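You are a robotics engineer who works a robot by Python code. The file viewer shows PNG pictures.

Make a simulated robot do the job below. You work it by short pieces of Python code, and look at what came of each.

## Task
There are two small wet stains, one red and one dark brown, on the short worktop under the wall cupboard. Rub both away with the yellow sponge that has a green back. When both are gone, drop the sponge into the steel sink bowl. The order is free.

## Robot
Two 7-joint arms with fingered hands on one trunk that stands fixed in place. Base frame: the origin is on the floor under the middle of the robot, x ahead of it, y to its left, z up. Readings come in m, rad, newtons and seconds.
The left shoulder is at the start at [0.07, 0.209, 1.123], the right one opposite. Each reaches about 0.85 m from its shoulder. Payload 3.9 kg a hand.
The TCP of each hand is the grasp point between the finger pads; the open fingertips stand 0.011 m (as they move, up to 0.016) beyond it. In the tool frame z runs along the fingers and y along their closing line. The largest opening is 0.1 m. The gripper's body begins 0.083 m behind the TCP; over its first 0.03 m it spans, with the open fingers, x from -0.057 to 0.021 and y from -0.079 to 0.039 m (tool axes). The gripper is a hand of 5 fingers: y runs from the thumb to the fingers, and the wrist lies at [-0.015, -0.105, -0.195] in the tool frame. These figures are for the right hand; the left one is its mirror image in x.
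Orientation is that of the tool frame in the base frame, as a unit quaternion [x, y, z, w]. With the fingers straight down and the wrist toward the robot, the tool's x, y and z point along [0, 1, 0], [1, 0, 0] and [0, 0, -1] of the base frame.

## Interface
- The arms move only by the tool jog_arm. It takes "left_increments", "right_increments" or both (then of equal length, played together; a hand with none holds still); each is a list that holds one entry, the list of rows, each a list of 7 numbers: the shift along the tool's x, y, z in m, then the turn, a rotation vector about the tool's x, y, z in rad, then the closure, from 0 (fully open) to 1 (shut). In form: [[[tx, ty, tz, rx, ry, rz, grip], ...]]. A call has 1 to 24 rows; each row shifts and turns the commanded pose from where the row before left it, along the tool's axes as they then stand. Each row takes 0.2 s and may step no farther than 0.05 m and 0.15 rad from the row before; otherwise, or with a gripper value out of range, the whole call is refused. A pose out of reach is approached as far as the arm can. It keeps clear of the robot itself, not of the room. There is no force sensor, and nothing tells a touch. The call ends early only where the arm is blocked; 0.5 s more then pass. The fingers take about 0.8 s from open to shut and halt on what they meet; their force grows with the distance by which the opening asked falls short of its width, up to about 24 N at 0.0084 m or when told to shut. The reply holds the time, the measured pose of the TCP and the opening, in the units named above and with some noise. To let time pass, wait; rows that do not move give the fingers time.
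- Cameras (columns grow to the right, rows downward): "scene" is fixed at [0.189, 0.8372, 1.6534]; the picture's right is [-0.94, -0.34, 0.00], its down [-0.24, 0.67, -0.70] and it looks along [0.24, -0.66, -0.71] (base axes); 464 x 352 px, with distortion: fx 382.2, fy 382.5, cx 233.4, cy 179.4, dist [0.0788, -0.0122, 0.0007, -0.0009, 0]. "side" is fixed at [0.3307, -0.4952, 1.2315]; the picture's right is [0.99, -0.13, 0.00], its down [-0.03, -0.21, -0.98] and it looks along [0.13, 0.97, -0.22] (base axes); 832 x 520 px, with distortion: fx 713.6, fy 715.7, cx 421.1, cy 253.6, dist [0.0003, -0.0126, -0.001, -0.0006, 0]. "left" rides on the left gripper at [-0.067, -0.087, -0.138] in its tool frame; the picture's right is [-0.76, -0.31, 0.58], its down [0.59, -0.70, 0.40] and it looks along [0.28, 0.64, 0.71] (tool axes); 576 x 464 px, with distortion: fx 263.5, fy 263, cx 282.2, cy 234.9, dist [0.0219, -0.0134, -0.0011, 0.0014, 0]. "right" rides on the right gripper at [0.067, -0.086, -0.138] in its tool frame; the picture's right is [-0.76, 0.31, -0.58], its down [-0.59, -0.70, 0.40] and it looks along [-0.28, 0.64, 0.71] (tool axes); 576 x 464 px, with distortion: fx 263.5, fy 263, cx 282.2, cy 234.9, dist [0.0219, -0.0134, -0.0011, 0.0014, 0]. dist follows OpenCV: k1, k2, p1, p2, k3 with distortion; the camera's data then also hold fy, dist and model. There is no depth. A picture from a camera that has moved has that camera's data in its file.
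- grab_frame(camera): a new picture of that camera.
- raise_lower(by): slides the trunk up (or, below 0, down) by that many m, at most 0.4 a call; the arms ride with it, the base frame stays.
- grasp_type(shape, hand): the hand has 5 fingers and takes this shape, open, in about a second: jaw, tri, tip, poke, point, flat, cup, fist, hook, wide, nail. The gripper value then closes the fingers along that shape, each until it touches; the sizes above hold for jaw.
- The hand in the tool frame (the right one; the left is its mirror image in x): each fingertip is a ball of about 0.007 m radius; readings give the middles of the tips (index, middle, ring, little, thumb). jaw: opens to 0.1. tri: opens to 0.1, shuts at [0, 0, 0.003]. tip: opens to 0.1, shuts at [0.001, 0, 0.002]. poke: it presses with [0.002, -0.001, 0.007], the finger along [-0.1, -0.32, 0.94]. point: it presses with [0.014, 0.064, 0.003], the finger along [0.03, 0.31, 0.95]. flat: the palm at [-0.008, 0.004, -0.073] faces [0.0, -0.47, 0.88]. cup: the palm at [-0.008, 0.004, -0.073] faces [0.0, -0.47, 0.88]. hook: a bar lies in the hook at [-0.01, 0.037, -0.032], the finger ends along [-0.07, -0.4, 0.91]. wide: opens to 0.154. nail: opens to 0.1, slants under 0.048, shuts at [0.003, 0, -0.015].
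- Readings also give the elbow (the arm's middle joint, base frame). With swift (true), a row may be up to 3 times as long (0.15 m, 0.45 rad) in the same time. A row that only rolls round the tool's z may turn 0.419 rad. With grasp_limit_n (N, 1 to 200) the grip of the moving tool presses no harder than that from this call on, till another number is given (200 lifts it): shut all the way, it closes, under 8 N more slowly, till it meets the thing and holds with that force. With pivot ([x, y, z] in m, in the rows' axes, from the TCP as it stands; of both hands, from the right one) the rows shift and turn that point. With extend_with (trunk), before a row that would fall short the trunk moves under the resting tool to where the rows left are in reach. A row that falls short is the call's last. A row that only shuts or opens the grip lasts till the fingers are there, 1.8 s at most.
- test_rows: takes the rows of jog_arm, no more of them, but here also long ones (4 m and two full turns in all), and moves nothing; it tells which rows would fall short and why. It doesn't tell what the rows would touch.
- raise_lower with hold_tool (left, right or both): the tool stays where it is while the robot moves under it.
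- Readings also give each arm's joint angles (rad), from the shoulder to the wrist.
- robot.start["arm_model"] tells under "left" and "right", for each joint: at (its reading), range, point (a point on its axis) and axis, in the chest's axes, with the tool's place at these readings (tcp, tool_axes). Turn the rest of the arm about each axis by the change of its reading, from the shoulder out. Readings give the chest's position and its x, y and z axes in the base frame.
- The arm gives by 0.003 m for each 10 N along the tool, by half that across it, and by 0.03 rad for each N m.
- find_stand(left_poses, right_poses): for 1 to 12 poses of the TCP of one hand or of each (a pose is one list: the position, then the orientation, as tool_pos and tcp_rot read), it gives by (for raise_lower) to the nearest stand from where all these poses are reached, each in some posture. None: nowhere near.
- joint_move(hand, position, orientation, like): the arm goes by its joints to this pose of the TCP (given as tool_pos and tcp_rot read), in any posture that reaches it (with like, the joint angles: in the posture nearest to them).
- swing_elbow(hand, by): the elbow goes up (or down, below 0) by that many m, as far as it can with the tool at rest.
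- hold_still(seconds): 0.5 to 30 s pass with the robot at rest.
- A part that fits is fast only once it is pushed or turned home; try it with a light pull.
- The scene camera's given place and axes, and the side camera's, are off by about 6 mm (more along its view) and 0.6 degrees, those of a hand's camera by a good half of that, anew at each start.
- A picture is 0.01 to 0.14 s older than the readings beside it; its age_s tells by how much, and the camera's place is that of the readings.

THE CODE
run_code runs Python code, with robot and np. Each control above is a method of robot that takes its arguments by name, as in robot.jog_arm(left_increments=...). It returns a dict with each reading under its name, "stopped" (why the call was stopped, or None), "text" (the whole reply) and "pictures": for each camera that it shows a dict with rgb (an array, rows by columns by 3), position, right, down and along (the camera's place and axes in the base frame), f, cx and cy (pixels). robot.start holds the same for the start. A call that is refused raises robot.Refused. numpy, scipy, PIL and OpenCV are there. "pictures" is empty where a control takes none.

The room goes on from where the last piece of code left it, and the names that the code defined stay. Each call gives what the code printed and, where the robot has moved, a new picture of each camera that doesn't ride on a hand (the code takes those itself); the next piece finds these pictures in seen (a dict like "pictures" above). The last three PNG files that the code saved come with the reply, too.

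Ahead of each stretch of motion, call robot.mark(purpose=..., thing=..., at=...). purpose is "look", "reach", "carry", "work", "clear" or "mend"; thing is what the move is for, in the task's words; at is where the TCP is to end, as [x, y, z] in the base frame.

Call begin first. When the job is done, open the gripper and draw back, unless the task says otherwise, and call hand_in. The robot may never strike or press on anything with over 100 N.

Request:
begin()

```text
The code runs in /workdir/runs/start0.
time_s: 0.0
left_tool_pos: [0.3599, 0.4482, 1.1395]
left_tcp_rot: [0.511, 0.86, 0.0, 0.0]
left_width: 0.0998
left_shape: jaw
left_fingertips: [[-0.0057, 0.0549, 0.0002], [0.0111, 0.0569, 0.0039], [0.0285, 0.057, 0.0], [0.0434, 0.0544, -0.0206], [0.0008, -0.058, 0.0032]]
left_joint angles: [1.237, 2.07, 2.505, 2.161, 1.091, 1.81, -3.011]
left_elbow: [-0.0368, 0.4708, 1.1823]
right_tool_pos: [0.5688, 0.0, 1.1931]
right_tcp_rot: [0.511, 0.859, 0.0, 0.0]
right_width: 0.0999
right_shape: jaw
right_fingertips: [[0.0053, 0.0546, 0.0006], [-0.0112, 0.057, 0.0035], [-0.0284, 0.0575, -0.0003], [-0.043, 0.053, -0.0209], [0.0004, -0.0585, 0.0037]]
right_joint angles: [2.698, 0.258, 0.757, 1.428, -0.328, -1.063, 0.508]
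right_elbow: [0.2073, -0.2631, 1.3704]
trunk travel left (down, up): [-0.765, 0.075]
chest position: [0.0, 0.0003, 1.1229]
chest axes: [[1.0, 0.0, 0.0], [0.0, 1.0, 0.0], [0.0, 0.0, 1.0]]
at 0 s; pictures: scene, side
```

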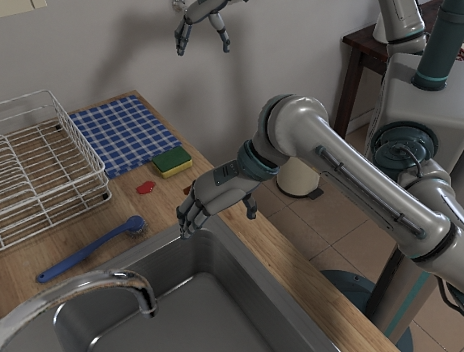

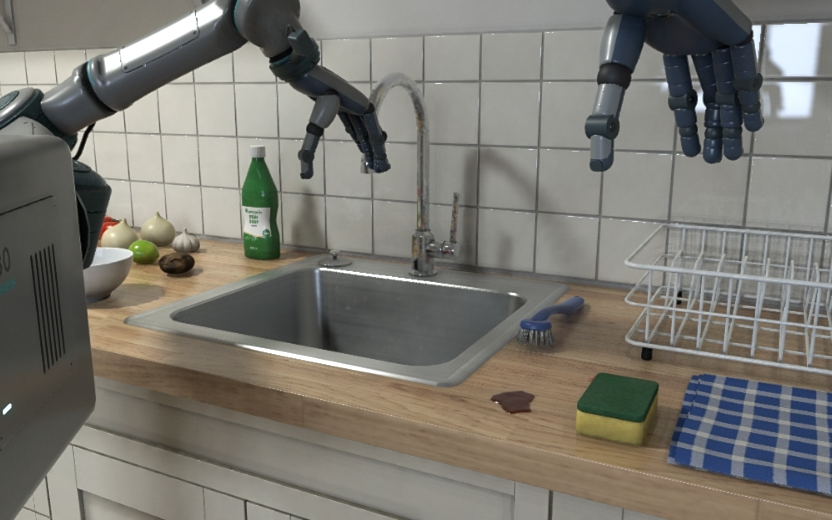

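```python
import numpy as np, cv2
from PIL import Image
S=robot.start
print(S.keys())
for k,v in S['pictures'].items():
    print(k,{a:(b if a!='rgb' else b.shape) for a,b in v.items()})
print(S['arm_model'])
P={}
for c in ['scene','side','left','right']:
    r=robot.grab_frame(camera=c)
    P[c]=r['pictures'][c]
    print(c,{a:(b if a!='rgb' else b.shape) for a,b in P[c].items()})
def save(name,rgb,s=1,box=None):
    im=Image.fromarray(rgb.astype(np.uint8))
    if box: im=im.crop(box)
    im=im.resize((int(im.width*s),int(im.height*s)),Image.BICUBIC)
    im.save(name)
save('scene.png',P['scene']['rgb'],3)
save('left.png',P['left']['rgb'],2)
save('right.png',P['right']['rgb'],2)
```

```text
dict_keys(['stopped', 'text', 'time_s', 'left_tool_pos', 'left_tcp_rot', 'left_width', 'left_shape', 'left_fingertips', 'left_joint angles', 'left_elbow', 'right_tool_pos', 'right_tcp_rot', 'right_width', 'right_shape', 'right_fingertips', 'right_joint angles', 'right_elbow', 'trunk travel left (down, up)', 'chest position', 'chest axes', 'pictures', 'arm_model'])
scene {'position': array([0.189 , 0.8372, 1.6534]), 'right': array([-0.941 , -0.3385,  0.    ]), 'down': array([-0.2414,  0.6711, -0.7009]), 'along': array([ 0.2372, -0.6595, -0.7132]), 'f': 382.2, 'cx': 233.4, 'cy': 179.4, 'fy': 382.5, 'dist': array([ 0.0788, -0.0122,  0.0007, -0.0009,  0.    ]), 'model': 'radial', 'age_s': 0.024, 'rgb': (352, 464, 3)}
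right {'position': array([0.4625, 0.0166, 1.3302]), 'right': array([ 0.6308, -0.52  ,  0.5758]), 'down': array([-0.3374, -0.8522, -0.4   ]), 'along': array([ 0.6986,  0.0581, -0.713 ]), 'f': 263.5, 'cx': 282.2, 'cy': 234.9, 'fy': 263.0, 'dist': array([ 0.0219, -0.0134, -0.0011,  0.0014,  0.    ]), 'model': 'radial', 'age_s': 0.023, 'rgb': (464, 576, 3)}
left {'position': array([0.3148, 0.3502, 1.2765]), 'right': array([ 0.0928, -0.8123, -0.5757]), 'down': array([-0.8992,  0.18  , -0.399 ]), 'along': array([ 0.4277,  0.5547, -0.7137]), 'f': 263.5, 'cx': 282.2, 'cy': 234.9, 'fy': 263.0, 'dist': array([ 0.0219, -0.0134, -0.0011,  0.0014,  0.    ]), 'model': 'radial', 'age_s': 0.043, 'rgb': (464, 576, 3)}
side {'position': array([ 0.3307, -0.4952,  1.2315]), 'right': array([ 0.9914, -0.1307,  0.    ]), 'down': array([-0.0283, -0.2148, -0.9763]), 'along': array([ 0.1276,  0.9679, -0.2166]), 'f': 713.6, 'cx': 421.1, 'cy': 253.6, 'fy': 715.7, 'dist': array([ 0.0003, -0.0126, -0.001 , -0.0006,  0.    ]), 'model': 'radial', 'age_s': 0.039, 'rgb': (520, 832, 3)}
{'left': {'at': [1.23709, 2.07031, 2.50542, 2.16124, 1.09118, 1.8106, -3.00999], 'range': [[-1.15192, 2.96706], [-0.40143, 2.56563], [-2.56563, 2.56563], [0.03491, 2.51327], [-2.86234, 2.86234], [-2.86234, 2.86234], [-3.00197, 3.00197]], 'point': [[0.07, 0.1395, 0.0], [0.07, 0.2087, 0.0], [0.0309, 0.2846, 0.0136], [-0.038, 0.4701, 0.0627], [0.0582, 0.4692, 0.1196], [0.2598, 0.4114, 0.2117], [0.2889, 0.4272, 0.1678]], 'axis': [[0.0, -1.0, 0.0], [0.3275, 0.0, 0.9448], [0.4526, -0.8778, -0.1569], [0.4725, 0.3853, -0.7926], [-0.8802, 0.2523, -0.402], [-0.5944, 0.6541, 0.4678], [-0.5289, -0.2872, 0.7986]], 'slides': [False, False, False, False, False, False, False], 'tcp': [0.3595, 0.4484, 0.0168], 'tool_axes': [[-0.4772, 0.8788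, -0.0001], [0.8788, 0.4772, 0.0001], [0.0001, 0.0, -1.0]]}, 'right': {'at': [2.69915, 0.25831, 0.758, 1.42785, -0.32725, -1.0636, 0.50702], 'range': [[-1.15192, 2.96706], [-0.40143, 2.56563], [-2.56563, 2.56563], [0.03491, 2.51327], [-2.86234, 2.86234], [-2.86234, 2.86234], [-3.00197, 3.00197]], 'point': [[0.07, -0.1395, 0.0], [0.07, -0.2088, 0.0], [0.1058, -0.2308, 0.0755], [0.211, -0.2626, 0.2472], [0.3044, -0.206, 0.2707], [0.4838, -0.0636, 0.2647], [0.513, -0.0478, 0.2208]], 'axis': [[0.0, -1.0, 0.0], [0.9037, 0.0, -0.4282], [0.414, -0.2555, 0.8737], [-0.5418, 0.7021, 0.462], [0.783, 0.6214, -0.0262], [0.9209, -0.3617, -0.1451], [0.5301, 0.2871, -0.7979]], 'slides': [False, False, False, False, False, False, False], 'tcp': [0.5694, -0.0002, 0.0699], 'tool_axes': [[-0.4769, 0.879, -0.0006], [0.879, 0.4769, 0.0012], [0.0014, 0.0001, -1.0]]}}
scene {'position': array([0.189 , 0.8372, 1.6534]), 'right': array([-0.941 , -0.3385,  0.    ]), 'down': array([-0.2414,  0.6711, -0.7009]), 'along': array([ 0.2372, -0.6595, -0.7132]), 'f': 382.2, 'cx': 233.4, 'cy': 179.4, 'fy': 382.5, 'dist': array([ 0.0788, -0.0122,  0.0007, -0.0009,  0.    ]), 'model': 'radial', 'age_s': 0.024, 'rgb': (352, 464, 3)}
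side {'position': array([ 0.3307, -0.4952,  1.2315]), 'right': array([ 0.9914, -0.1307,  0.    ]), 'down': array([-0.0283, -0.2148, -0.9763]), 'along': array([ 0.1276,  0.9679, -0.2166]), 'f': 713.6, 'cx': 421.1, 'cy': 253.6, 'fy': 715.7, 'dist': array([ 0.0003, -0.0126, -0.001 , -0.0006,  0.    ]), 'model': 'radial', 'age_s': 0.039, 'rgb': (520, 832, 3)}
left {'position': array([0.3148, 0.3502, 1.2765]), 'right': array([ 0.0928, -0.8123, -0.5757]), 'down': array([-0.8992,  0.18  , -0.399 ]), 'along': array([ 0.4277,  0.5547, -0.7137]), 'f': 263.5, 'cx': 282.2, 'cy': 234.9, 'fy': 263.0, 'dist': array([ 0.0219, -0.0134, -0.0011,  0.0014,  0.    ]), 'model': 'radial', 'age_s': 0.043, 'rgb': (464, 576, 3)}
right {'position': array([0.4625, 0.0166, 1.3302]), 'right': array([ 0.6308, -0.52  ,  0.5758]), 'down': array([-0.3374, -0.8522, -0.4   ]), 'along': array([ 0.6986,  0.0581, -0.713 ]), 'f': 263.5, 'cx': 282.2, 'cy': 234.9, 'fy': 263.0, 'dist': array([ 0.0219, -0.0134, -0.0011,  0.0014,  0.    ]), 'model': 'radial', 'age_s': 0.023, 'rgb': (464, 576, 3)}
at 0 s; pictures: scene.png, left.png, right.png
```

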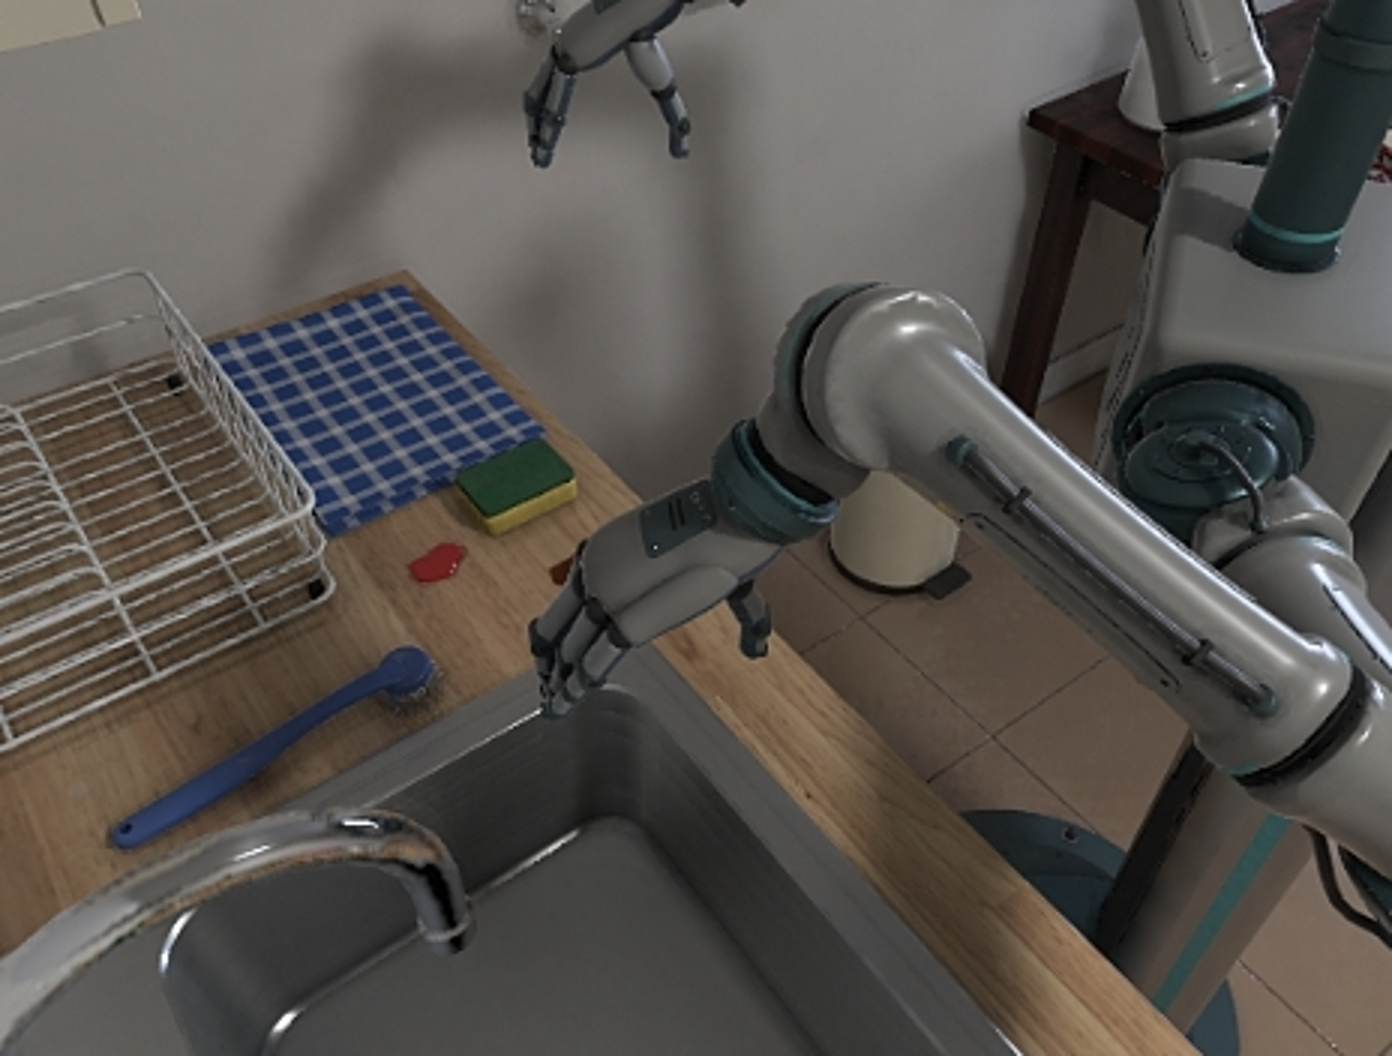

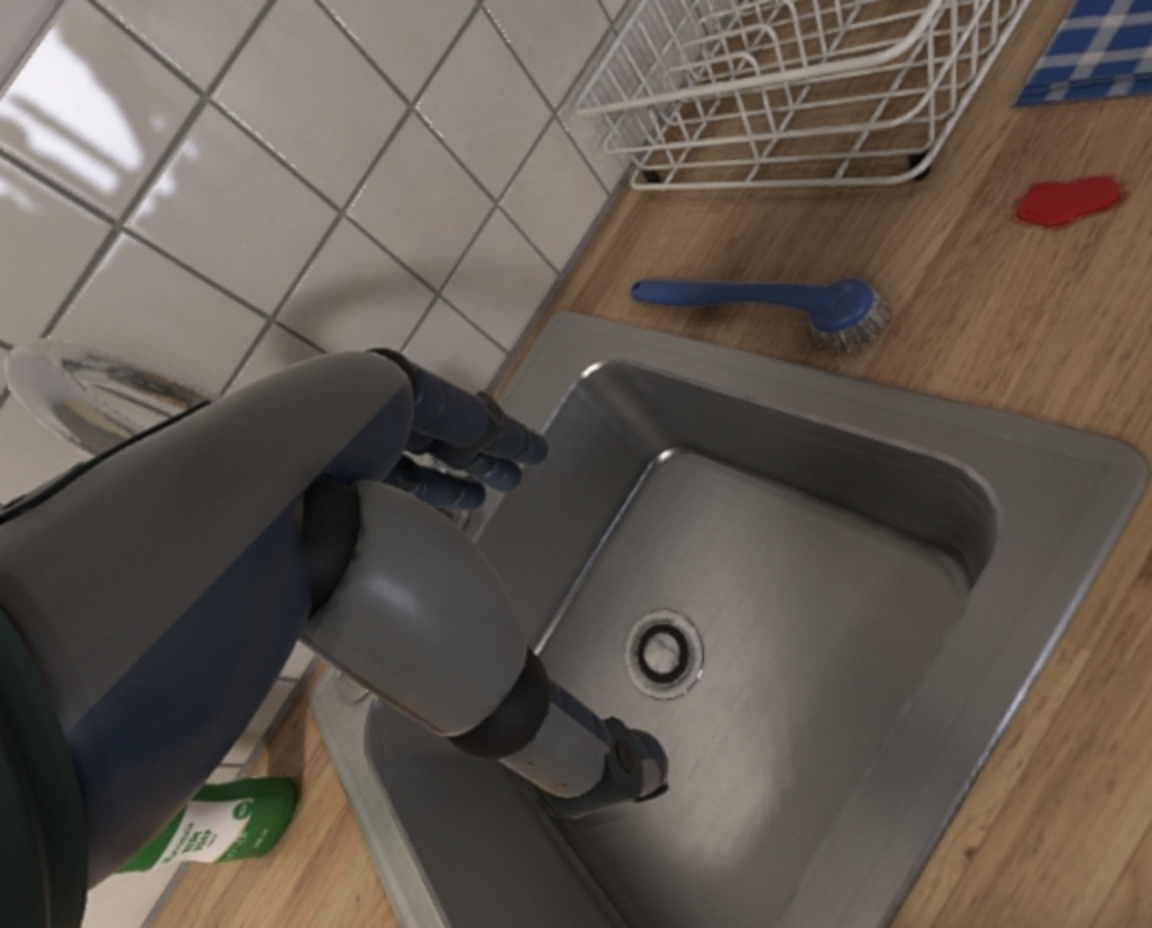

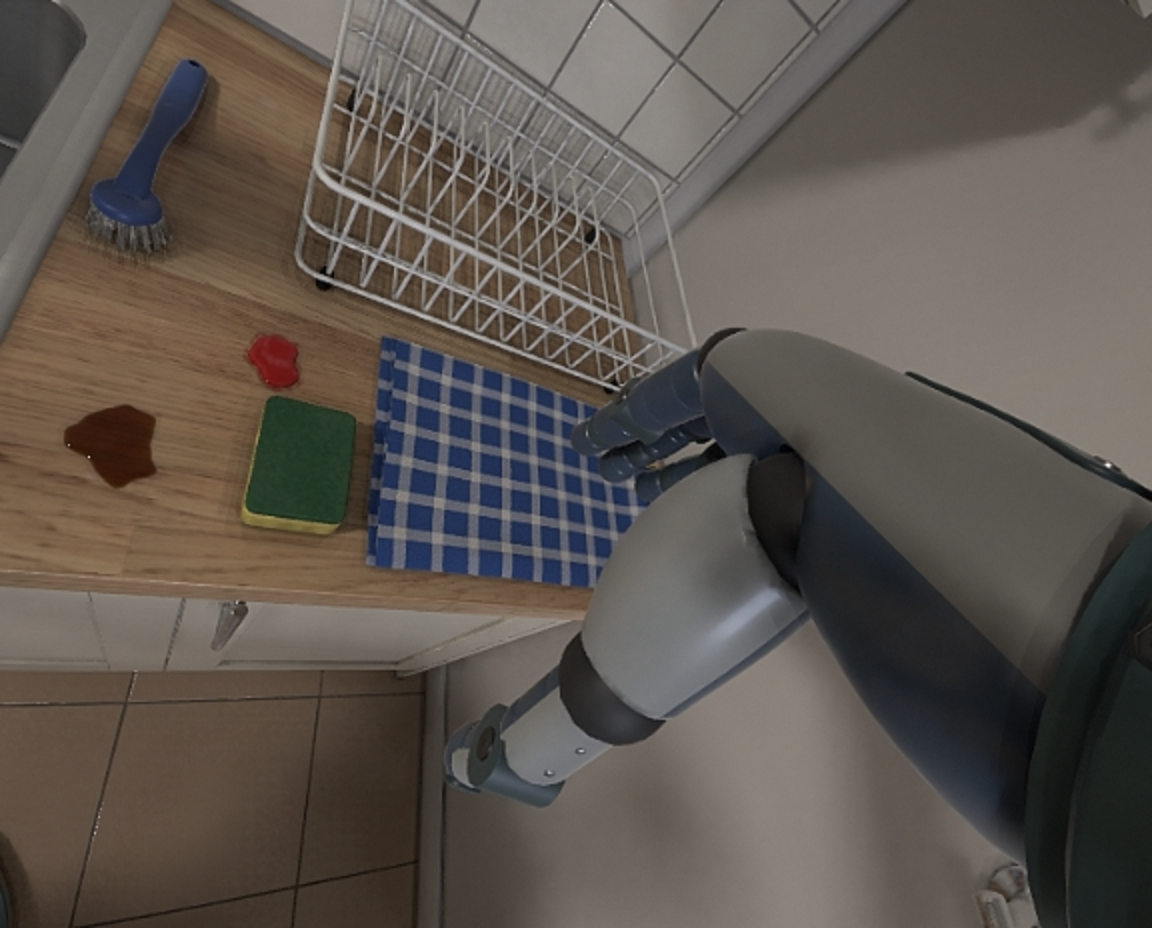

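```python
def ray(p,u,v):
    K=np.array([[p['f'],0,p['cx']],[0,p['fy'],p['cy']],[0,0,1.]])
    x,y=cv2.undistortPoints(np.array([[[u,v]]],float),K,np.array(p['dist'],float))[0,0]
    d=p['right']*x+p['down']*y+p['along']
    return np.array(p['position']),d/np.linalg.norm(d)
def onz(p,u,v,z):
    o,d=ray(p,u,v); return o+d*(z-o[2])/d[2]
def proj(p,X):
    X=np.atleast_2d(np.array(X,float))-p['position']
    c=np.stack([X@p['right'],X@p['down'],X@p['along']],1)
    K=np.array([[p['f'],0,p['cx']],[0,p['fy'],p['cy']],[0,0,1.]])
    return cv2.projectPoints(c,np.zeros(3),np.zeros(3),K,np.array(p['dist'],float))[0][:,0]
def tri(obs):
    A=np.zeros((3,3));b=np.zeros(3)
    for p,u,v in obs:
        o,d=ray(p,u,v);M=np.eye(3)-np.outer(d,d);A+=M;b+=M@o
    X=np.linalg.solve(A,b)
    return X,[np.round(proj(p,X)[0]-[u,v],1) for p,u,v in obs]
def crop(name,p,box,s):
    rgb=p['rgb'] if isinstance(p,dict) else p
    x0,y0,x1,y1=box
    im=cv2.resize(rgb[y0:y1,x0:x1].astype(np.uint8),None,fx=s,fy=s,interpolation=cv2.INTER_CUBIC)
    im=np.ascontiguousarray(im)
    for x in range((x0+9)//10*10,x1,10):
        X=int((x-x0+.5)*s); cv2.line(im,(X,0),(X,8),(255,255,0),1)
        if x%20==0: cv2.putText(im,str(x),(X-12,20),0,0.4,(255,255,0),1)
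    for y in range((y0+9)//10*10,y1,10):
        Y=int((y-y0+.5)*s); cv2.line(im,(0,Y),(8,Y),(255,255,0),1)
        if y%20==0: cv2.putText(im,str(y),(10,Y+4),0,0.4,(255,255,0),1)
    Image.fromarray(im).save(name)
crop('a.png',P['right'],(20,150,220,310),6)
crop('b.png',P['side'],(470,340,730,500),5)
crop('c.png',P['scene'],(90,120,220,220),9)
```

```text
at 0 s; pictures: a.png, b.png, c.png
```

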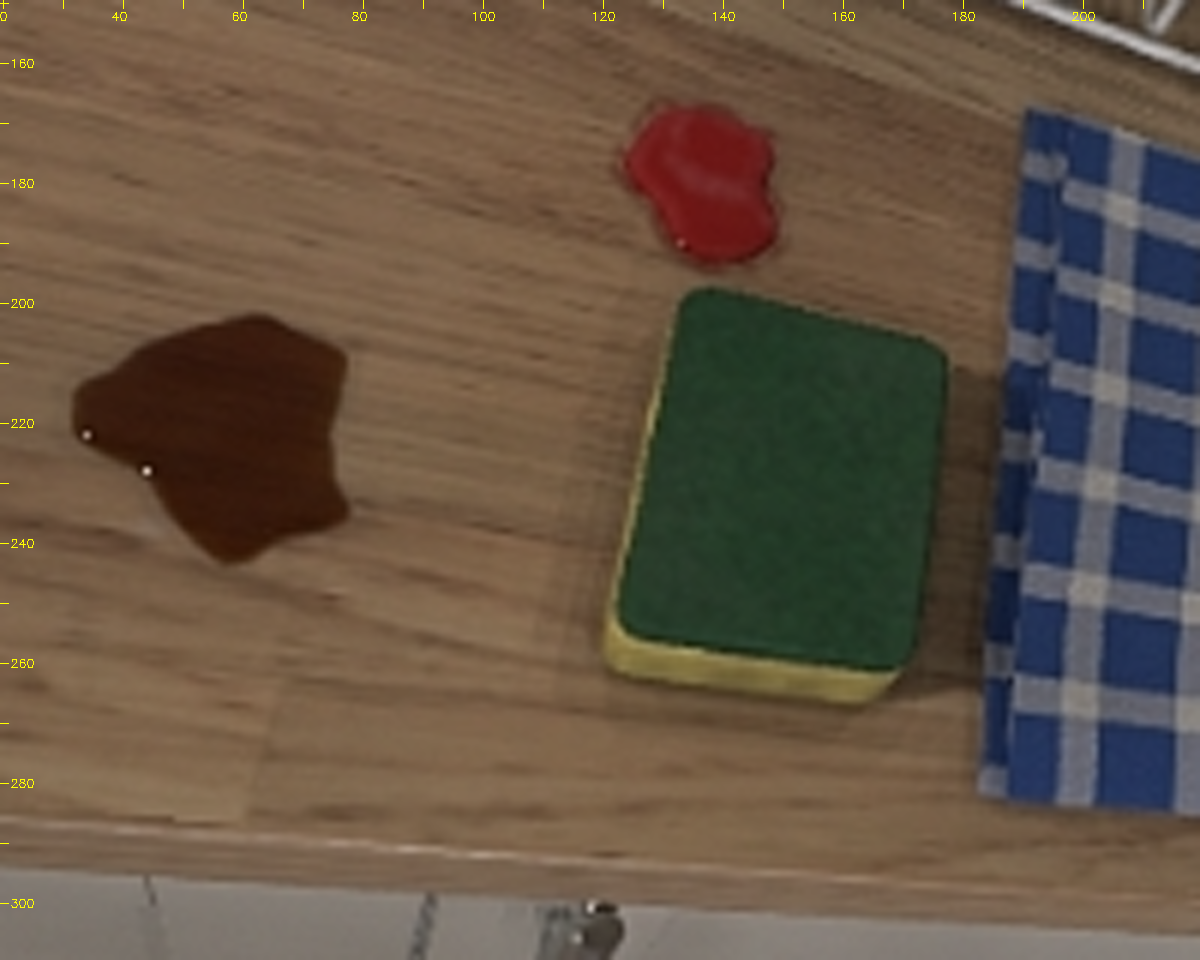

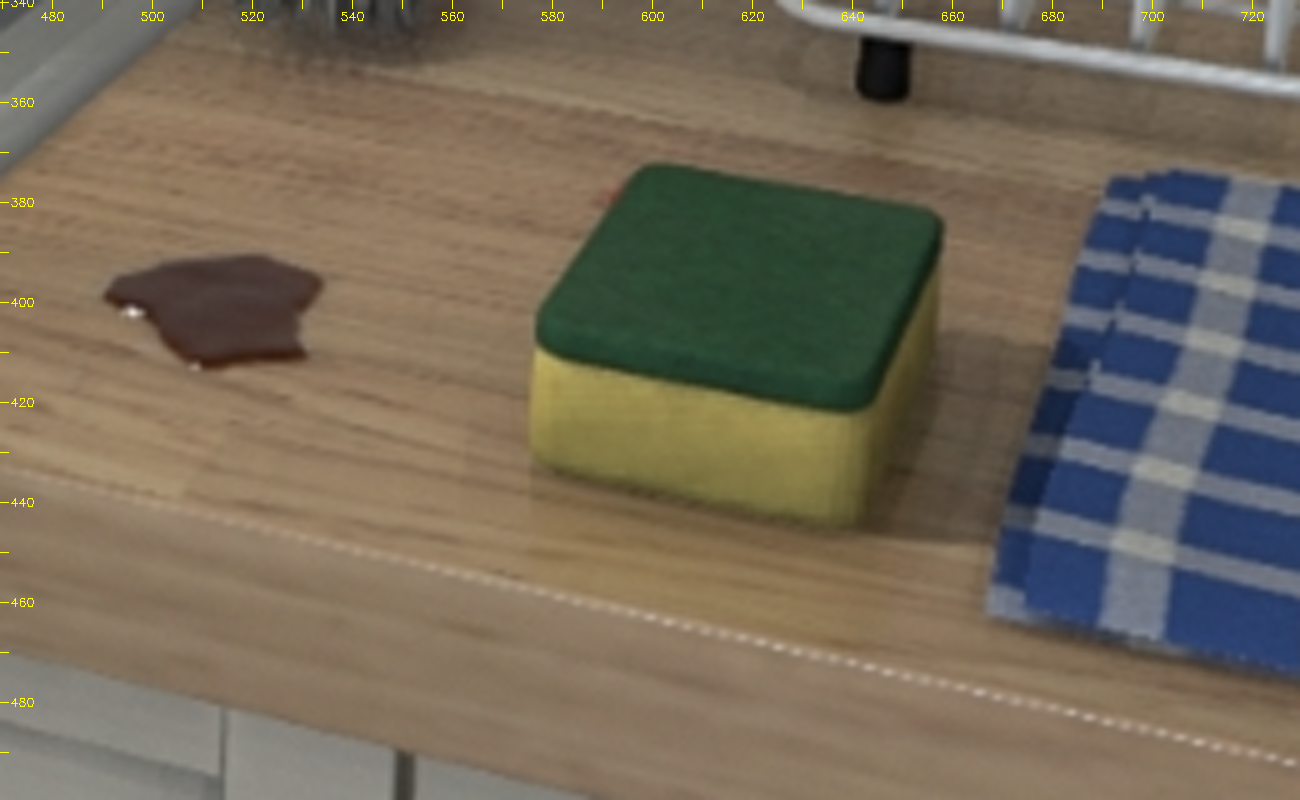

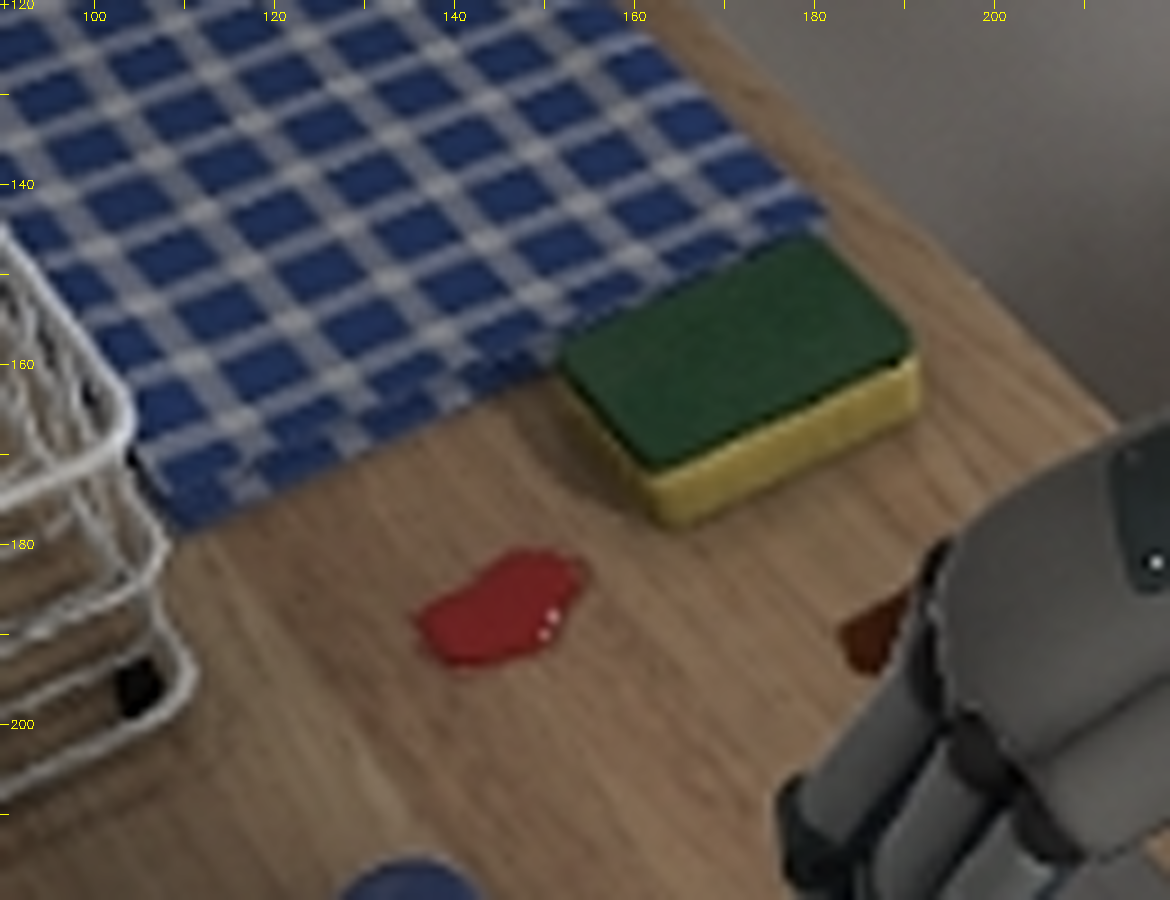

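```python
R_,L_,Sd,Sc=P['right'],P['left'],P['side'],P['scene']
def r_(x,y): return (R_,20+x/6-.5,150+y/6-.5)
def sd(x,y): return (Sd,470+x/5-.5,340+y/5-.5)
def sc(x,y): return (Sc,90+x/9-.5,120+y/9-.5)
def l_(x,y): return (L_,x/2-.5,y/2-.5)
np.set_printoptions(precision=4,suppress=True,linewidth=150)
pts={'br_rb':[r_(349,515),sd(307,357)],'br_b':[r_(232,563),sd(200,367)],'br_l':[r_(72,410),sd(104,296)],'br_tr':[r_(346,357),sd(324,281)],
'cl_near':[r_(980,795),sd(987,613),sc(828,215)],'cl_far':[r_(1027,108),sd(1110,178),sc(185,533),l_(1015,105)],
'red':[r_(703,185),sc(500,608),l_(1068,201)],
'sp_fl':[r_(685,283),sd(645,160),sc(650,470)],'sp_fr':[r_(950,345),sd(950,213),sc(553,352)],'sp_nr':[r_(912,677),sd(868,388),sc(808,230)],'sp_nl':[r_(612,635),sd(528,327),sc(920,340)],
'rackfoot':[(R_,162,143),sd(885,98),sc(140,710),l_(921,178)]}
for k,o in pts.items(): print(k,*tri(o))
```

```text
br_rb [0.5386 0.1845 0.9058] [array([-1. ,  0.1]), array([ 1., -0.])]
br_b [0.5149 0.1811 0.9065] [array([-1.4,  0.2]), array([1.4, 0. ])]
br_l [0.5042 0.2262 0.9032] [array([-0.9,  0. ]), array([0.8, 0. ])]
br_tr [0.5537 0.223  0.9054] [array([-1.,  0.]), array([ 1., -0.])]
cl_near [0.6313 0.06   0.9086] [array([-0.2, -0.4]), array([ 2.9, -1.2]), array([0.8, 0.5])]
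cl_far [0.7565 0.2536 0.9076] [array([-0.4,  0.4]), array([ 1.7, -1. ]), array([-0.1, -1.5]), array([-2.6,  4.2])]
red [0.6522 0.2485 0.906 ] [array([0.9, 0.3]), array([ 0.2, -1.3]), array([-3.4,  3.3])]
sp_fl [0.6203 0.209  0.9347] [array([-1.1, -0.5]), array([0.2, 1.1]), array([-0.3, -0.5])]
sp_fr [0.6733 0.1725 0.9349] [array([-1.5,  0.2]), array([0.1, 0.7]), array([-0.7, -0.6])]
sp_nr [0.6208 0.0934 0.935 ] [array([-0.8, -1.4]), array([1.8, 1.4]), array([ 0.6, -0.3])]
sp_nl [0.5665 0.1294 0.9348] [array([-0.9, -0.8]), array([1.2, 1. ]), array([ 0.3, -0.2])]
rackfoot [0.7305 0.3177 0.9035] [array([-1.1,  0.2]), array([2.1, 0.1]), array([ 0.3, -1.2]), array([-2.4,  2. ])]
at 0 s; pictures: none, as the robot has not moved
```

```python
from scipy.spatial.transform import Rotation as Ro, Slerp
ZT=0.905
e1=onz(*r_(0,820),ZT); e2=onz(*r_(1200,893),ZT); print(e1,e2,np.degrees(np.arctan2(*(e2-e1)[[1,0]])))
e1=onz(*sd(0,470),ZT); e2=onz(*sd(1300,763),ZT); print(e1,e2,np.degrees(np.arctan2(*(e2-e1)[[1,0]])))
TH=np.radians(-33.5)
U=np.array([np.cos(TH),np.sin(TH),0]); V=np.array([-np.sin(TH),np.cos(TH),0]); Z=np.array([0,0,1.])
def W(u,v,z): return U*u+V*v+Z*z
def uv(X): X=np.array(X); return np.array([X@U,X@V,X[2]])
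def top(p,u0,u1,v0,v1,res=0.001,z=ZT,grid=0.05):
    us=np.arange(u0,u1,res); vs=np.arange(v1,v0,-res)
    uu,vv=np.meshgrid(us,vs)
    X=uu[...,None]*U+vv[...,None]*V+Z*z
    X=X.reshape(-1,3)-p['position']
    c=np.stack([X@p['right'],X@p['down'],X@p['along']],1)
    x=c[:,0]/c[:,2];y=c[:,1]/c[:,2];r2=x*x+y*y;k1,k2,p1,p2,k3=p['dist']
    f=1+k1*r2+k2*r2*r2
    xd=x*f+2*p1*x*y+p2*(r2+2*x*x); yd=y*f+p1*(r2+2*y*y)+2*p2*x*y
    bad=(c[:,2]<=0)|(r2>2.6)
    mx=np.where(bad,-1,xd*p['f']+p['cx']).reshape(uu.shape).astype(np.float32); my=np.where(bad,-1,yd*p['fy']+p['cy']).reshape(uu.shape).astype(np.float32)
    im=cv2.remap(p['rgb'].astype(np.uint8),mx,my,cv2.INTER_CUBIC)
    if grid:
        for u in np.arange(np.ceil(u0/grid)*grid,u1,grid):
            X=int((u-u0)/res); cv2.putText(im,'%.2f'%u,(X-14,12),0,0.38,(255,255,0),1)
            for v in np.arange(np.ceil(v0/grid)*grid,v1,grid):
                Y=int((v1-v)/res); cv2.drawMarker(im,(X,Y),(0,255,255),cv2.MARKER_CROSS,5,1)
        for v in np.arange(np.ceil(v0/grid)*grid,v1,grid):
            cv2.putText(im,'%.2f'%v,(0,int((v1-v)/res)+4),0,0.38,(255,255,0),1)
    return im
Image.fromarray(np.hstack([top(R_,0.15,0.6,0.35,0.8,0.0007),top(Sd,0.15,0.6,0.35,0.8,0.0007)])).save('a.png')
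Image.fromarray(np.hstack([top(L_,-0.35,0.55,0.3,1.05,0.0013),top(Sc,-0.35,0.55,0.3,1.05,0.0013)])).save('b.png')
for k,o in pts.items(): print(k,uv(tri(o)[0]))

def Ryaw(deg):
    a=np.radians(deg); y=np.array([np.cos(a),np.sin(a),0]); z=-Z
    return Ro.from_matrix(np.stack([np.cross(y,z),y,z],1))
def rows_from(p0,R0,poses):
    rows=[];p=np.array(p0,float);R=R0
    for (q,Q,g) in poses:
        rows.append([*map(float,R.inv().apply(np.array(q)-p)),*map(float,(R.inv()*Q).as_rotvec()),float(g)])
        p=np.array(q,float);R=Q
    return rows
pL=np.array(S['left_tool_pos']);RL=Ro.from_quat(S['left_tcp_rot'])
G=Ryaw(-33.8)
t=robot.test_rows(left_increments=[rows_from(pL,RL,[([0.62,0.151,1.0],G,0.15),([0.62,0.151,0.925],G,0.15),([0.528,0.207,0.925],G,1),([0.652,0.248,0.925],G,1),([0.48,0.5,1.0],G,1)])])
print(t['text'])
```

```text
[0.4644 0.144  0.905 ] [0.6724 0.006  0.905 ] -33.569065948837185
[0.4634 0.1441 0.905 ] [0.6601 0.0096 0.905 ] -34.353692791138755
br_rb [0.3473 0.4511 0.9058]
br_b [0.3294 0.4352 0.9065]
br_l [0.2956 0.4669 0.9032]
br_tr [0.3386 0.4915 0.9054]
cl_near [0.4933 0.3985 0.9086]
cl_far [0.4909 0.629  0.9076]
red [0.4067 0.5672 0.906 ]
sp_fl [0.4019 0.5166 0.9347]
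sp_fr [0.4663 0.5155 0.9349]
sp_nr [0.4661 0.4205 0.935 ]
sp_nl [0.401  0.4206 0.9348]
rackfoot [0.4338 0.6681 0.9035]
left hand would fall short: row 1, 2, 3, 4, 5 (row 1: joint 3, 7 at its end (1 is at the shoulder); short by 0.267 m and 0.698 rad; another posture of the arm reaches the last pose; with extend_with the robot looks for a place from which the rows are in reach)
left fingertips at the last pose, as now bent (base frame): [[0.522, 0.465, 1.001], [0.533, 0.478, 0.997], [0.543, 0.491, 1.001], [0.548, 0.506, 1.022], [0.431, 0.532, 0.998]]
at 0 s; pictures: scene, side, a.png, b.png
```

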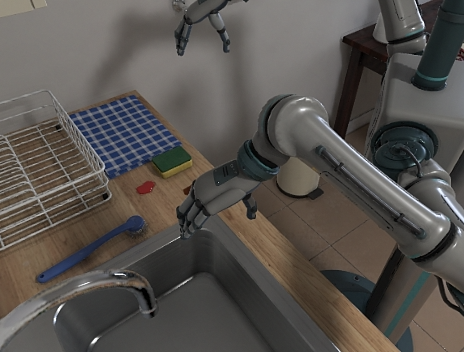

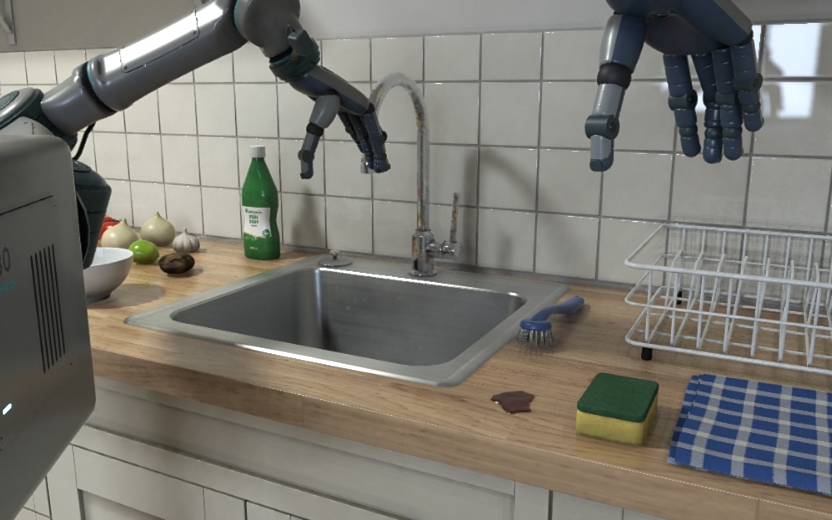

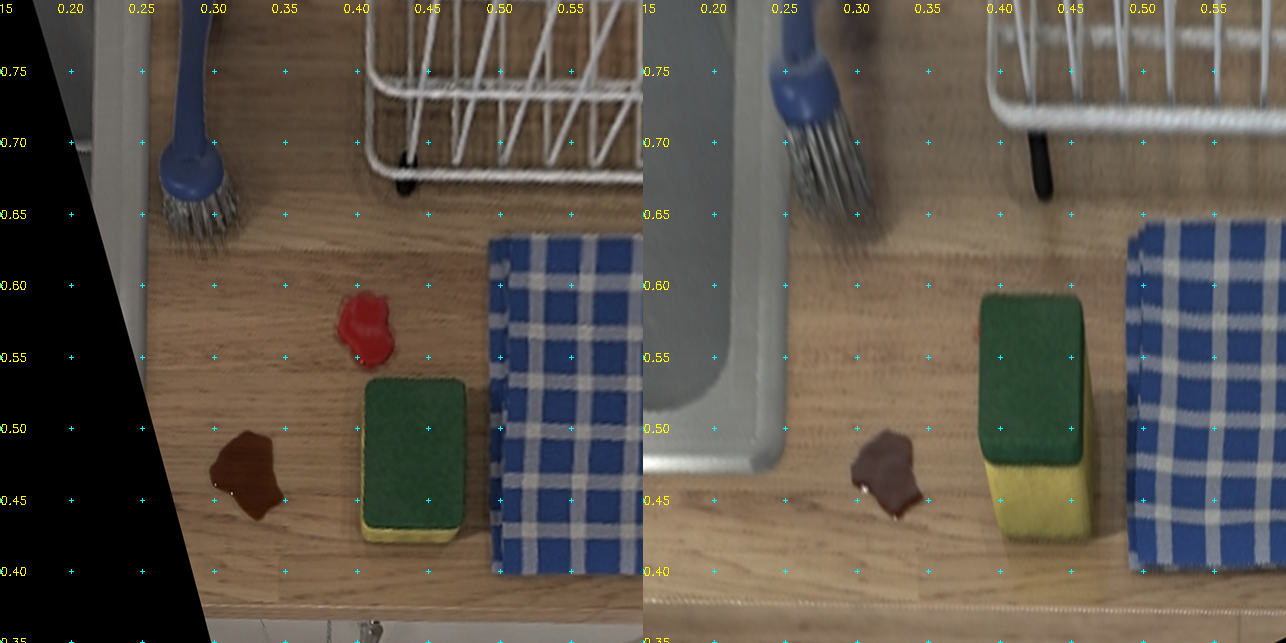

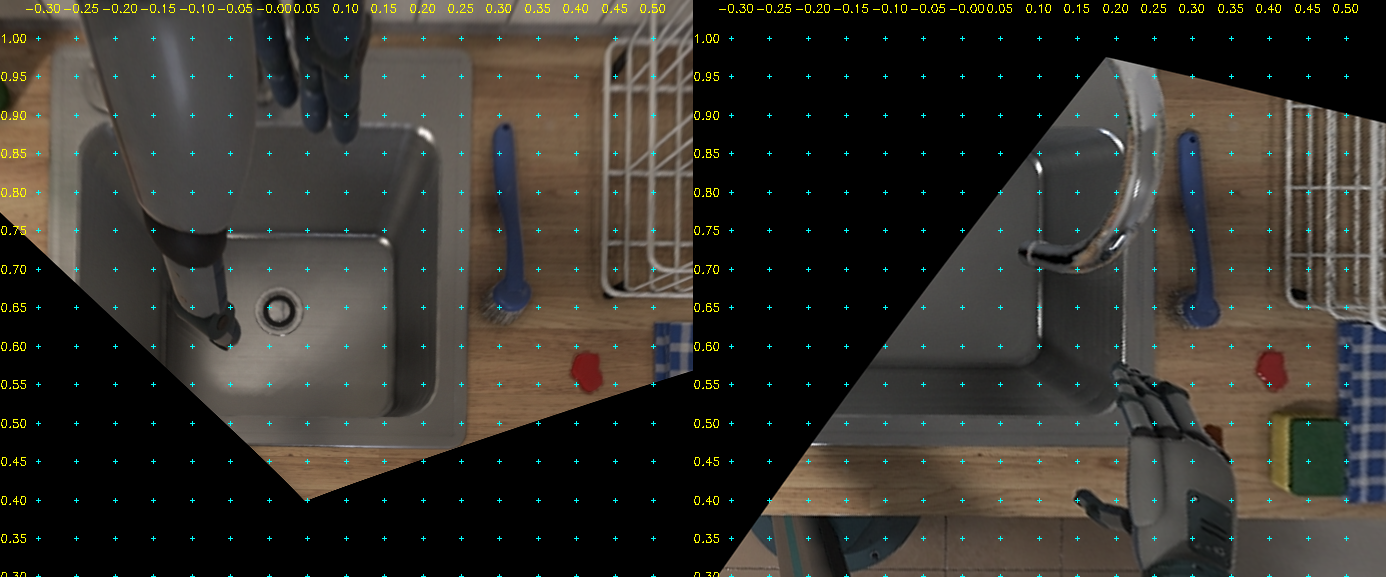

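```python
from scipy.optimize import least_squares
AM=S['arm_model']; CH=np.array(S['chest position'])
def fk(side,q,chest=None,full=False):
    m=AM[side]; chest=CH if chest is None else chest
    Rr=np.eye(3); t=np.zeros(3); pts=[]
    for i in range(7):
        a=np.array(m['axis'][i]);a=a/np.linalg.norm(a);p=np.array(m['point'][i])
        pts.append(Rr@p+t+chest)
        Ri=cv2.Rodrigues(a*(q[i]-m['at'][i]))[0]
        t=Rr@(p-Ri@p)+t; Rr=Rr@Ri
    P_=Rr@np.array(m['tcp'])+t+chest; T=Rr@np.array(m['tool_axes']).T
    return (P_,T,np.array(pts)) if full else (P_,T)
def ik(side,p,R,q0,chest=None,w=0.01,margin=0.03):
    rg=np.array(AM[side]['range']);Rm=R.as_matrix()
    lo,hi=rg[:,0]+margin,rg[:,1]-margin
    def f(q):
        a,T=fk(side,q,chest); return np.r_[(a-p)*3,Ro.from_matrix(Rm.T@T).as_rotvec(),w*(q-q0)]
    r=least_squares(f,np.clip(q0,lo+1e-4,hi-1e-4),bounds=(lo,hi))
    return r.x,np.linalg.norm(r.fun[:6])
rng=np.random.default_rng(0)
def postures(side,p,R,n=40):
    rg=np.array(AM[side]['range']);out=[]
    for i in range(n):
        q,e=ik(side,p,R,rng.uniform(rg[:,0],rg[:,1]),w=0.0005)
        if e<0.005: out.append(q)
    return out
gp=W(0.434,0.468,0.926)
for side,yaw in [('left',-33.8),('right',-33.8),('right',146.2),('right',56.2)]:
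    print(side,yaw,'now',AM[side]['at'])
    o=postures(side,gp,Ryaw(yaw))
    o.sort(key=lambda q:np.abs(q-AM[side]['at']).sum())
    for q in o[:10]: print('  ',np.round(q,2),'elbow',fk(side,q,full=True)[2][3].round(2))
pR=np.array(S['right_tool_pos']);RR=Ro.from_quat(S['right_tcp_rot'])
for yaw in [-33.8,56.2,146.2]:
    G=Ryaw(yaw)
    t=robot.test_rows(right_increments=[rows_from(pR,RR,[(gp+[0,0,.08],G,0.15),(gp,G,0.15),(W(0.29,0.465,0.925),G,1),(W(0.405,0.565,0.925),G,1),(W(0.405,0.565,0.99),G,1),(W(0.12,0.6,0.99),G,1)])])
    print(yaw,t['text'])
```

```text
left -33.8 now [1.23709, 2.07031, 2.50542, 2.16124, 1.09118, 1.8106, -3.00999]
   [0.87 0.65 2.54 1.64 0.51 1.65 2.64] elbow [0.27 0.37 0.99]
   [0.87 0.65 2.54 1.64 0.51 1.65 2.64] elbow [0.27 0.37 0.99]
   [0.87 0.65 2.54 1.64 0.51 1.65 2.64] elbow [0.27 0.37 0.99]
   [1.44 0.92 1.73 1.64 1.09 1.16 2.97] elbow [0.27 0.42 1.1 ]
   [ 2.44  0.25  0.17  1.64  0.42 -0.37 -0.88] elbow [0.27 0.27 1.32]
   [ 2.44  0.25  0.17  1.64  0.41 -0.37 -0.88] elbow [0.27 0.28 1.32]
   [ 2.42  0.35  0.26  1.64  0.02 -0.36 -0.58] elbow [0.27 0.3  1.31]
   [ 2.42 -0.26 -0.25  1.64  1.57 -0.77 -1.39] elbow [0.28 0.14 1.32]
   [ 1.47  0.92  1.69  1.64 -1.41 -1.15  0.46] elbow [0.27 0.42 1.11]
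   [ 1.51  0.92  1.65  1.64 -1.4  -1.12  0.46] elbow [0.27 0.42 1.11]
right -33.8 now [2.69915, 0.25831, 0.758, 1.42785, -0.32725, -1.0636, 0.50702]
   [ 1.68 -0.37  1.34  0.68 -1.35 -1.85  2.25] elbow [ 0.33 -0.08  1.14]
   [ 1.68 -0.37  1.34  0.68 -1.35 -1.85  2.25] elbow [ 0.33 -0.08  1.14]
   [ 1.68 -0.37  1.34  0.68 -1.35 -1.85  2.25] elbow [ 0.33 -0.08  1.14]
   [ 1.68 -0.37  1.34  0.68 -1.35 -1.85  2.25] elbow [ 0.33 -0.08  1.14]
   [ 1.68 -0.37  1.34  0.68 -1.35 -1.85  2.25] elbow [ 0.33 -0.08  1.14]
   [ 1.68 -0.37  1.34  0.68 -1.36 -1.85  2.25] elbow [ 0.33 -0.08  1.14]
   [ 1.45 -0.37  1.8   0.68 -1.81 -2.06  2.25] elbow [ 0.33 -0.08  1.1 ]
   [ 1.68 -0.37  1.34  0.68  0.61  1.85 -2.06] elbow [ 0.33 -0.08  1.14]
   [ 1.68 -0.37  1.34  0.68  0.61  1.85 -2.06] elbow [ 0.33 -0.08  1.14]
   [ 1.68 -0.37  1.34  0.68  0.61  1.85 -2.06] elbow [ 0.33 -0.08  1.14]
right 146.2 now [2.69915, 0.25831, 0.758, 1.42785, -0.32725, -1.0636, 0.50702]
right 56.2 now [2.69915, 0.25831, 0.758, 1.42785, -0.32725, -1.0636, 0.50702]
   [ 1.96 -0.04  0.9   1.07 -0.54 -0.69 -0.05] elbow [ 0.34 -0.17  1.21]
   [ 1.8   0.05  1.19  1.07 -0.92 -0.84  0.15] elbow [ 0.35 -0.2   1.18]
   [ 2.11 -0.21  0.58  1.07  0.08 -0.6  -0.41] elbow [ 0.32 -0.13  1.24]
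   [ 1.66  0.09  1.43  1.07 -1.15 -0.99  0.24] elbow [ 0.36 -0.2   1.14]
   [ 1.46  0.09  1.74  1.07 -1.41 -1.19  0.31] elbow [ 0.36 -0.2   1.1 ]
   [ 1.39  0.07  1.86  1.07 -1.49 -1.27  0.32] elbow [ 0.36 -0.2   1.08]
   [ 2.19 -0.37  0.32  1.07  0.65 -0.64 -0.7 ] elbow [ 0.3  -0.1   1.25]
   [ 2.19 -0.37  0.32  1.07  0.65 -0.64 -0.7 ] elbow [ 0.3  -0.1   1.25]
   [ 1.26  0.02  2.08  1.07 -1.65 -1.4   0.32] elbow [ 0.35 -0.19  1.05]
   [ 2.19 -0.37  0.32  1.07 -2.82  0.64  2.11] elbow [ 0.3  -0.1   1.25]
-33.8 right hand would fall short: row 3, 4, 5, 6 (row 3: the arm would meet the robot's body; short by 0.057 m and 0.0 rad; no clear posture reaches the last pose from here; with extend_with the robot looks for a place from which the rows are in reach)
right fingertips at the last pose, as now bent (base frame): [[0.481, 0.408, 0.99], [0.474, 0.393, 0.986], [0.464, 0.379, 0.99], [0.452, 0.369, 1.011], [0.384, 0.466, 0.987]]
56.2 right hand would fall short: row 4, 5, 6 (row 4: joint 2 at its end (1 is at the shoulder); short by 0.029 m and 0.0 rad; no clear posture reaches the last pose from here; with extend_with the robot looks for a place from which the rows are in reach)
right fingertips at the last pose, as now bent (base frame): [[0.458, 0.483, 0.99], [0.473, 0.475, 0.986], [0.487, 0.466, 0.99], [0.497, 0.454, 1.011], [0.4, 0.386, 0.987]]
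146.2 right hand would fall short: row 1, 2, 3, 4, 5, 6 (row 1: the arm is stretched; short by 0.085 m and 0.716 rad; no clear posture reaches the last pose from here; with extend_with the robot looks for a place from which the rows are in reach)
right fingertips at the last pose, as now bent (base frame): [[0.383, 0.46, 0.99], [0.391, 0.475, 0.986], [0.401, 0.489, 0.99], [0.412, 0.499, 1.011], [0.48, 0.402, 0.987]]
at 0 s; pictures: scene, side
```

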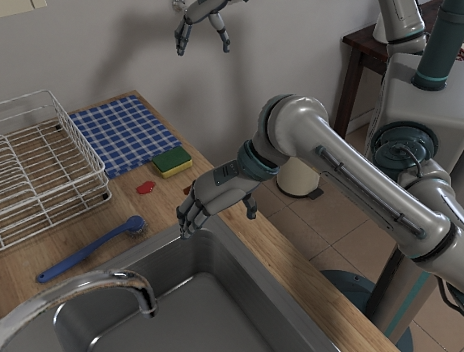

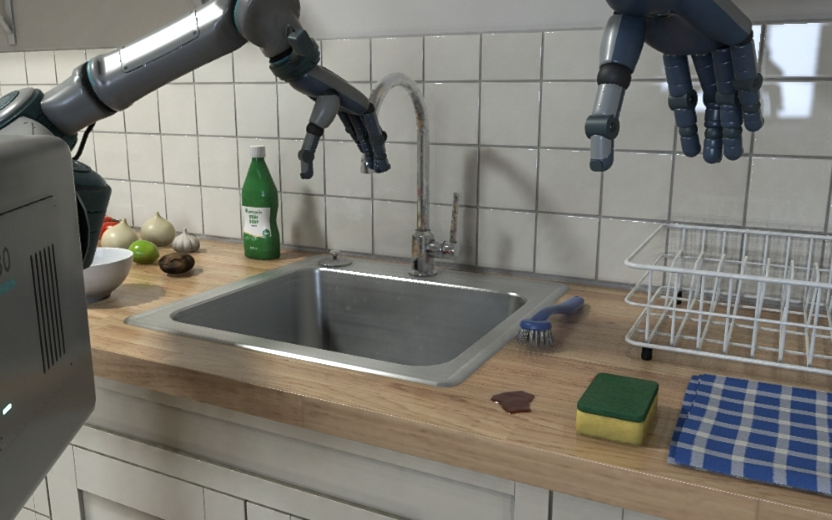

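```python
X,e=tri([(Sc,149,314),(Sd,367,172)]);print('spout',uv(X),e)
print('tap base',uv(onz(Sd,424,274,ZT)))
for px in [(47,7),(0,17),(35,9)]:
    o,d=ray(Sc,*px); print(px,[uv(o+d*s).round(2) for s in (0.6,0.8,1.0,1.2)])
# rack top front-left corner
X,e=tri([(R_,162,87),(Sd,628,262),(Sc,103,168)]);print('rack top',uv(X),e)
X,e=tri([(R_,151,134),(Sd,628,341),(Sc,110,197)]);print('rack bottom',uv(X),e)
X,e=tri([(R_,62,99),(Sd,535,323),(Sc,135.5,222)]);print('brush head',uv(X),e)
q0=np.array(AM['left']['at'])
pre=W(0.434,0.468,1.04); G=Ryaw(-33.8)
cands=postures('left',pre,G,n=80)
hand=np.array([[x,y,z] for x in(-0.024,0.058) for y in(-0.068,0.067) for z in(-0.127,0.011)]+[[-0.067,-0.087,-0.138]])
res=[]
for q in cands:
    path=[fk('left',q0+(q-q0)*s,full=True) for s in np.linspace(0,1,31)]
    T=np.array([p[0] for p in path]); L=np.linalg.norm(np.diff(T,axis=0),axis=1).sum()
    d=(T[-1]-T[0]);d/=np.linalg.norm(d); dev=np.linalg.norm((T-T[0])-np.outer((T-T[0])@d,d),axis=1).max()
    H=np.array([[uv(p[0]+p[1]@h) for h in hand] for p in path])
    rot=sum(Ro.from_matrix(path[i][1].T@path[i+1][1]).magnitude() for i in range(30))
    res.append((L,dev,rot,H[...,1].max(),H[...,2].min(),H[...,2].max(),q))
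res.sort(key=lambda r:r[0]+0.1*r[2])
for r in res[:25]: print(np.round(r[:6],2),r[6].round(2))
```

```text
spout [-0.0242  0.7482  1.1121] [array([-0.6, -0.3]), array([-0.6,  0.2])]
tap base [-0.0139  0.9367  0.905 ]
(47, 7) [array([0.25, 0.69, 1.45]), array([0.43, 0.65, 1.38]), array([0.62, 0.61, 1.31]), array([0.8 , 0.57, 1.24])]
(0, 17) [array([0.26, 0.74, 1.45]), array([0.44, 0.72, 1.38]), array([0.63, 0.7 , 1.31]), array([0.81, 0.68, 1.24])]
(35, 9) [array([0.25, 0.7 , 1.45]), array([0.44, 0.67, 1.38]), array([0.62, 0.64, 1.31]), array([0.81, 0.6 , 1.24])]
rack top [0.4037 0.6575 1.0287] [array([-2.7, -0.3]), array([1.3, 0.6]), array([-0.7, -0.9])]
rack bottom [0.4096 0.662  0.9243] [array([-1.9, -0.9]), array([1.4, 1.3]), array([-0.3, -0.7])]
brush head [0.2875 0.6514 0.9363] [array([-1.,  1.]), array([-0.3, -0.4]), array([-0.9, -0.2])]
[0.77 0.08 2.   0.7  0.95 1.28] [ 2.66  0.04 -0.    1.57  0.77 -0.72 -0.83]
[0.76 0.09 2.07 0.7  0.97 1.28] [ 2.66  0.11  0.06  1.57  0.61 -0.69 -0.75]
[0.76 0.11 2.24 0.71 0.99 1.28] [ 2.65  0.22  0.16  1.57  0.35 -0.65 -0.59]
[0.45 0.06 5.55 0.68 1.   1.29] [2.37 0.72 0.79 1.57 1.93 0.89 2.88]
[0.45 0.08 5.52 0.68 1.   1.3 ] [2.26 0.79 0.95 1.57 1.75 0.98 2.92]
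[0.45 0.08 5.51 0.69 1.01 1.3 ] [2.21 0.81 1.02 1.57 1.69 1.02 2.93]
[0.82 0.13 1.86 0.69 0.89 1.28] [ 2.64 -0.17 -0.19  1.57  1.18 -0.87 -0.99]
[0.83 0.14 1.85 0.69 0.89 1.28] [ 2.64 -0.2  -0.21  1.57  1.23 -0.9  -1.01]
[0.78 0.13 2.39 0.73 1.   1.28] [ 2.63  0.3   0.23  1.57  0.15 -0.65 -0.45]
[0.47 0.1  5.48 0.69 1.01 1.3 ] [1.94 0.88 1.39 1.57 1.41 1.21 2.92]
[0.47 0.11 5.47 0.69 1.01 1.31] [1.89 0.88 1.46 1.57 1.36 1.25 2.91]
[0.47 0.04 5.63 0.67 0.99 1.29] [2.5  0.59 0.56 1.57 2.25 0.76 2.77]
[0.48 0.12 5.46 0.69 1.02 1.31] [1.7  0.88 1.71 1.57 1.19 1.38 2.88]
[0.49 0.12 5.46 0.69 1.02 1.32] [1.48 0.84 2.   1.57 0.98 1.54 2.81]
[0.49 0.12 5.46 0.69 1.02 1.32] [1.46 0.83 2.03 1.57 0.96 1.56 2.8 ]
[0.49 0.12 5.46 0.69 1.02 1.32] [1.4  0.81 2.11 1.57 0.9  1.61 2.77]
[0.49 0.12 5.46 0.69 1.02 1.32] [1.4  0.81 2.12 1.57 0.89 1.61 2.77]
[0.49 0.13 5.45 0.69 1.02 1.32] [1.37 0.8  2.15 1.57 0.86 1.63 2.76]
[0.49 0.13 5.46 0.69 1.02 1.32] [1.35 0.79 2.19 1.57 0.83 1.65 2.74]
[0.5  0.13 5.46 0.69 1.02 1.32] [1.22 0.7  2.38 1.57 0.65 1.79 2.65]
[0.5  0.13 5.46 0.69 1.03 1.33] [1.13 0.62 2.54 1.57 0.48 1.92 2.55]
[0.5  0.13 5.46 0.69 1.03 1.33] [1.13 0.62 2.54 1.57 0.48 1.92 2.55]
[0.5  0.13 5.46 0.69 1.03 1.33] [1.13 0.62 2.54 1.57 0.48 1.92 2.55]
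[0.5  0.13 5.46 0.69 1.03 1.33] [1.13 0.62 2.54 1.57 0.48 1.92 2.55]
[0.5  0.13 5.46 0.69 1.03 1.33] [1.13 0.62 2.54 1.57 0.48 1.92 2.55]
at 0 s; pictures: none, as the robot has not moved
```

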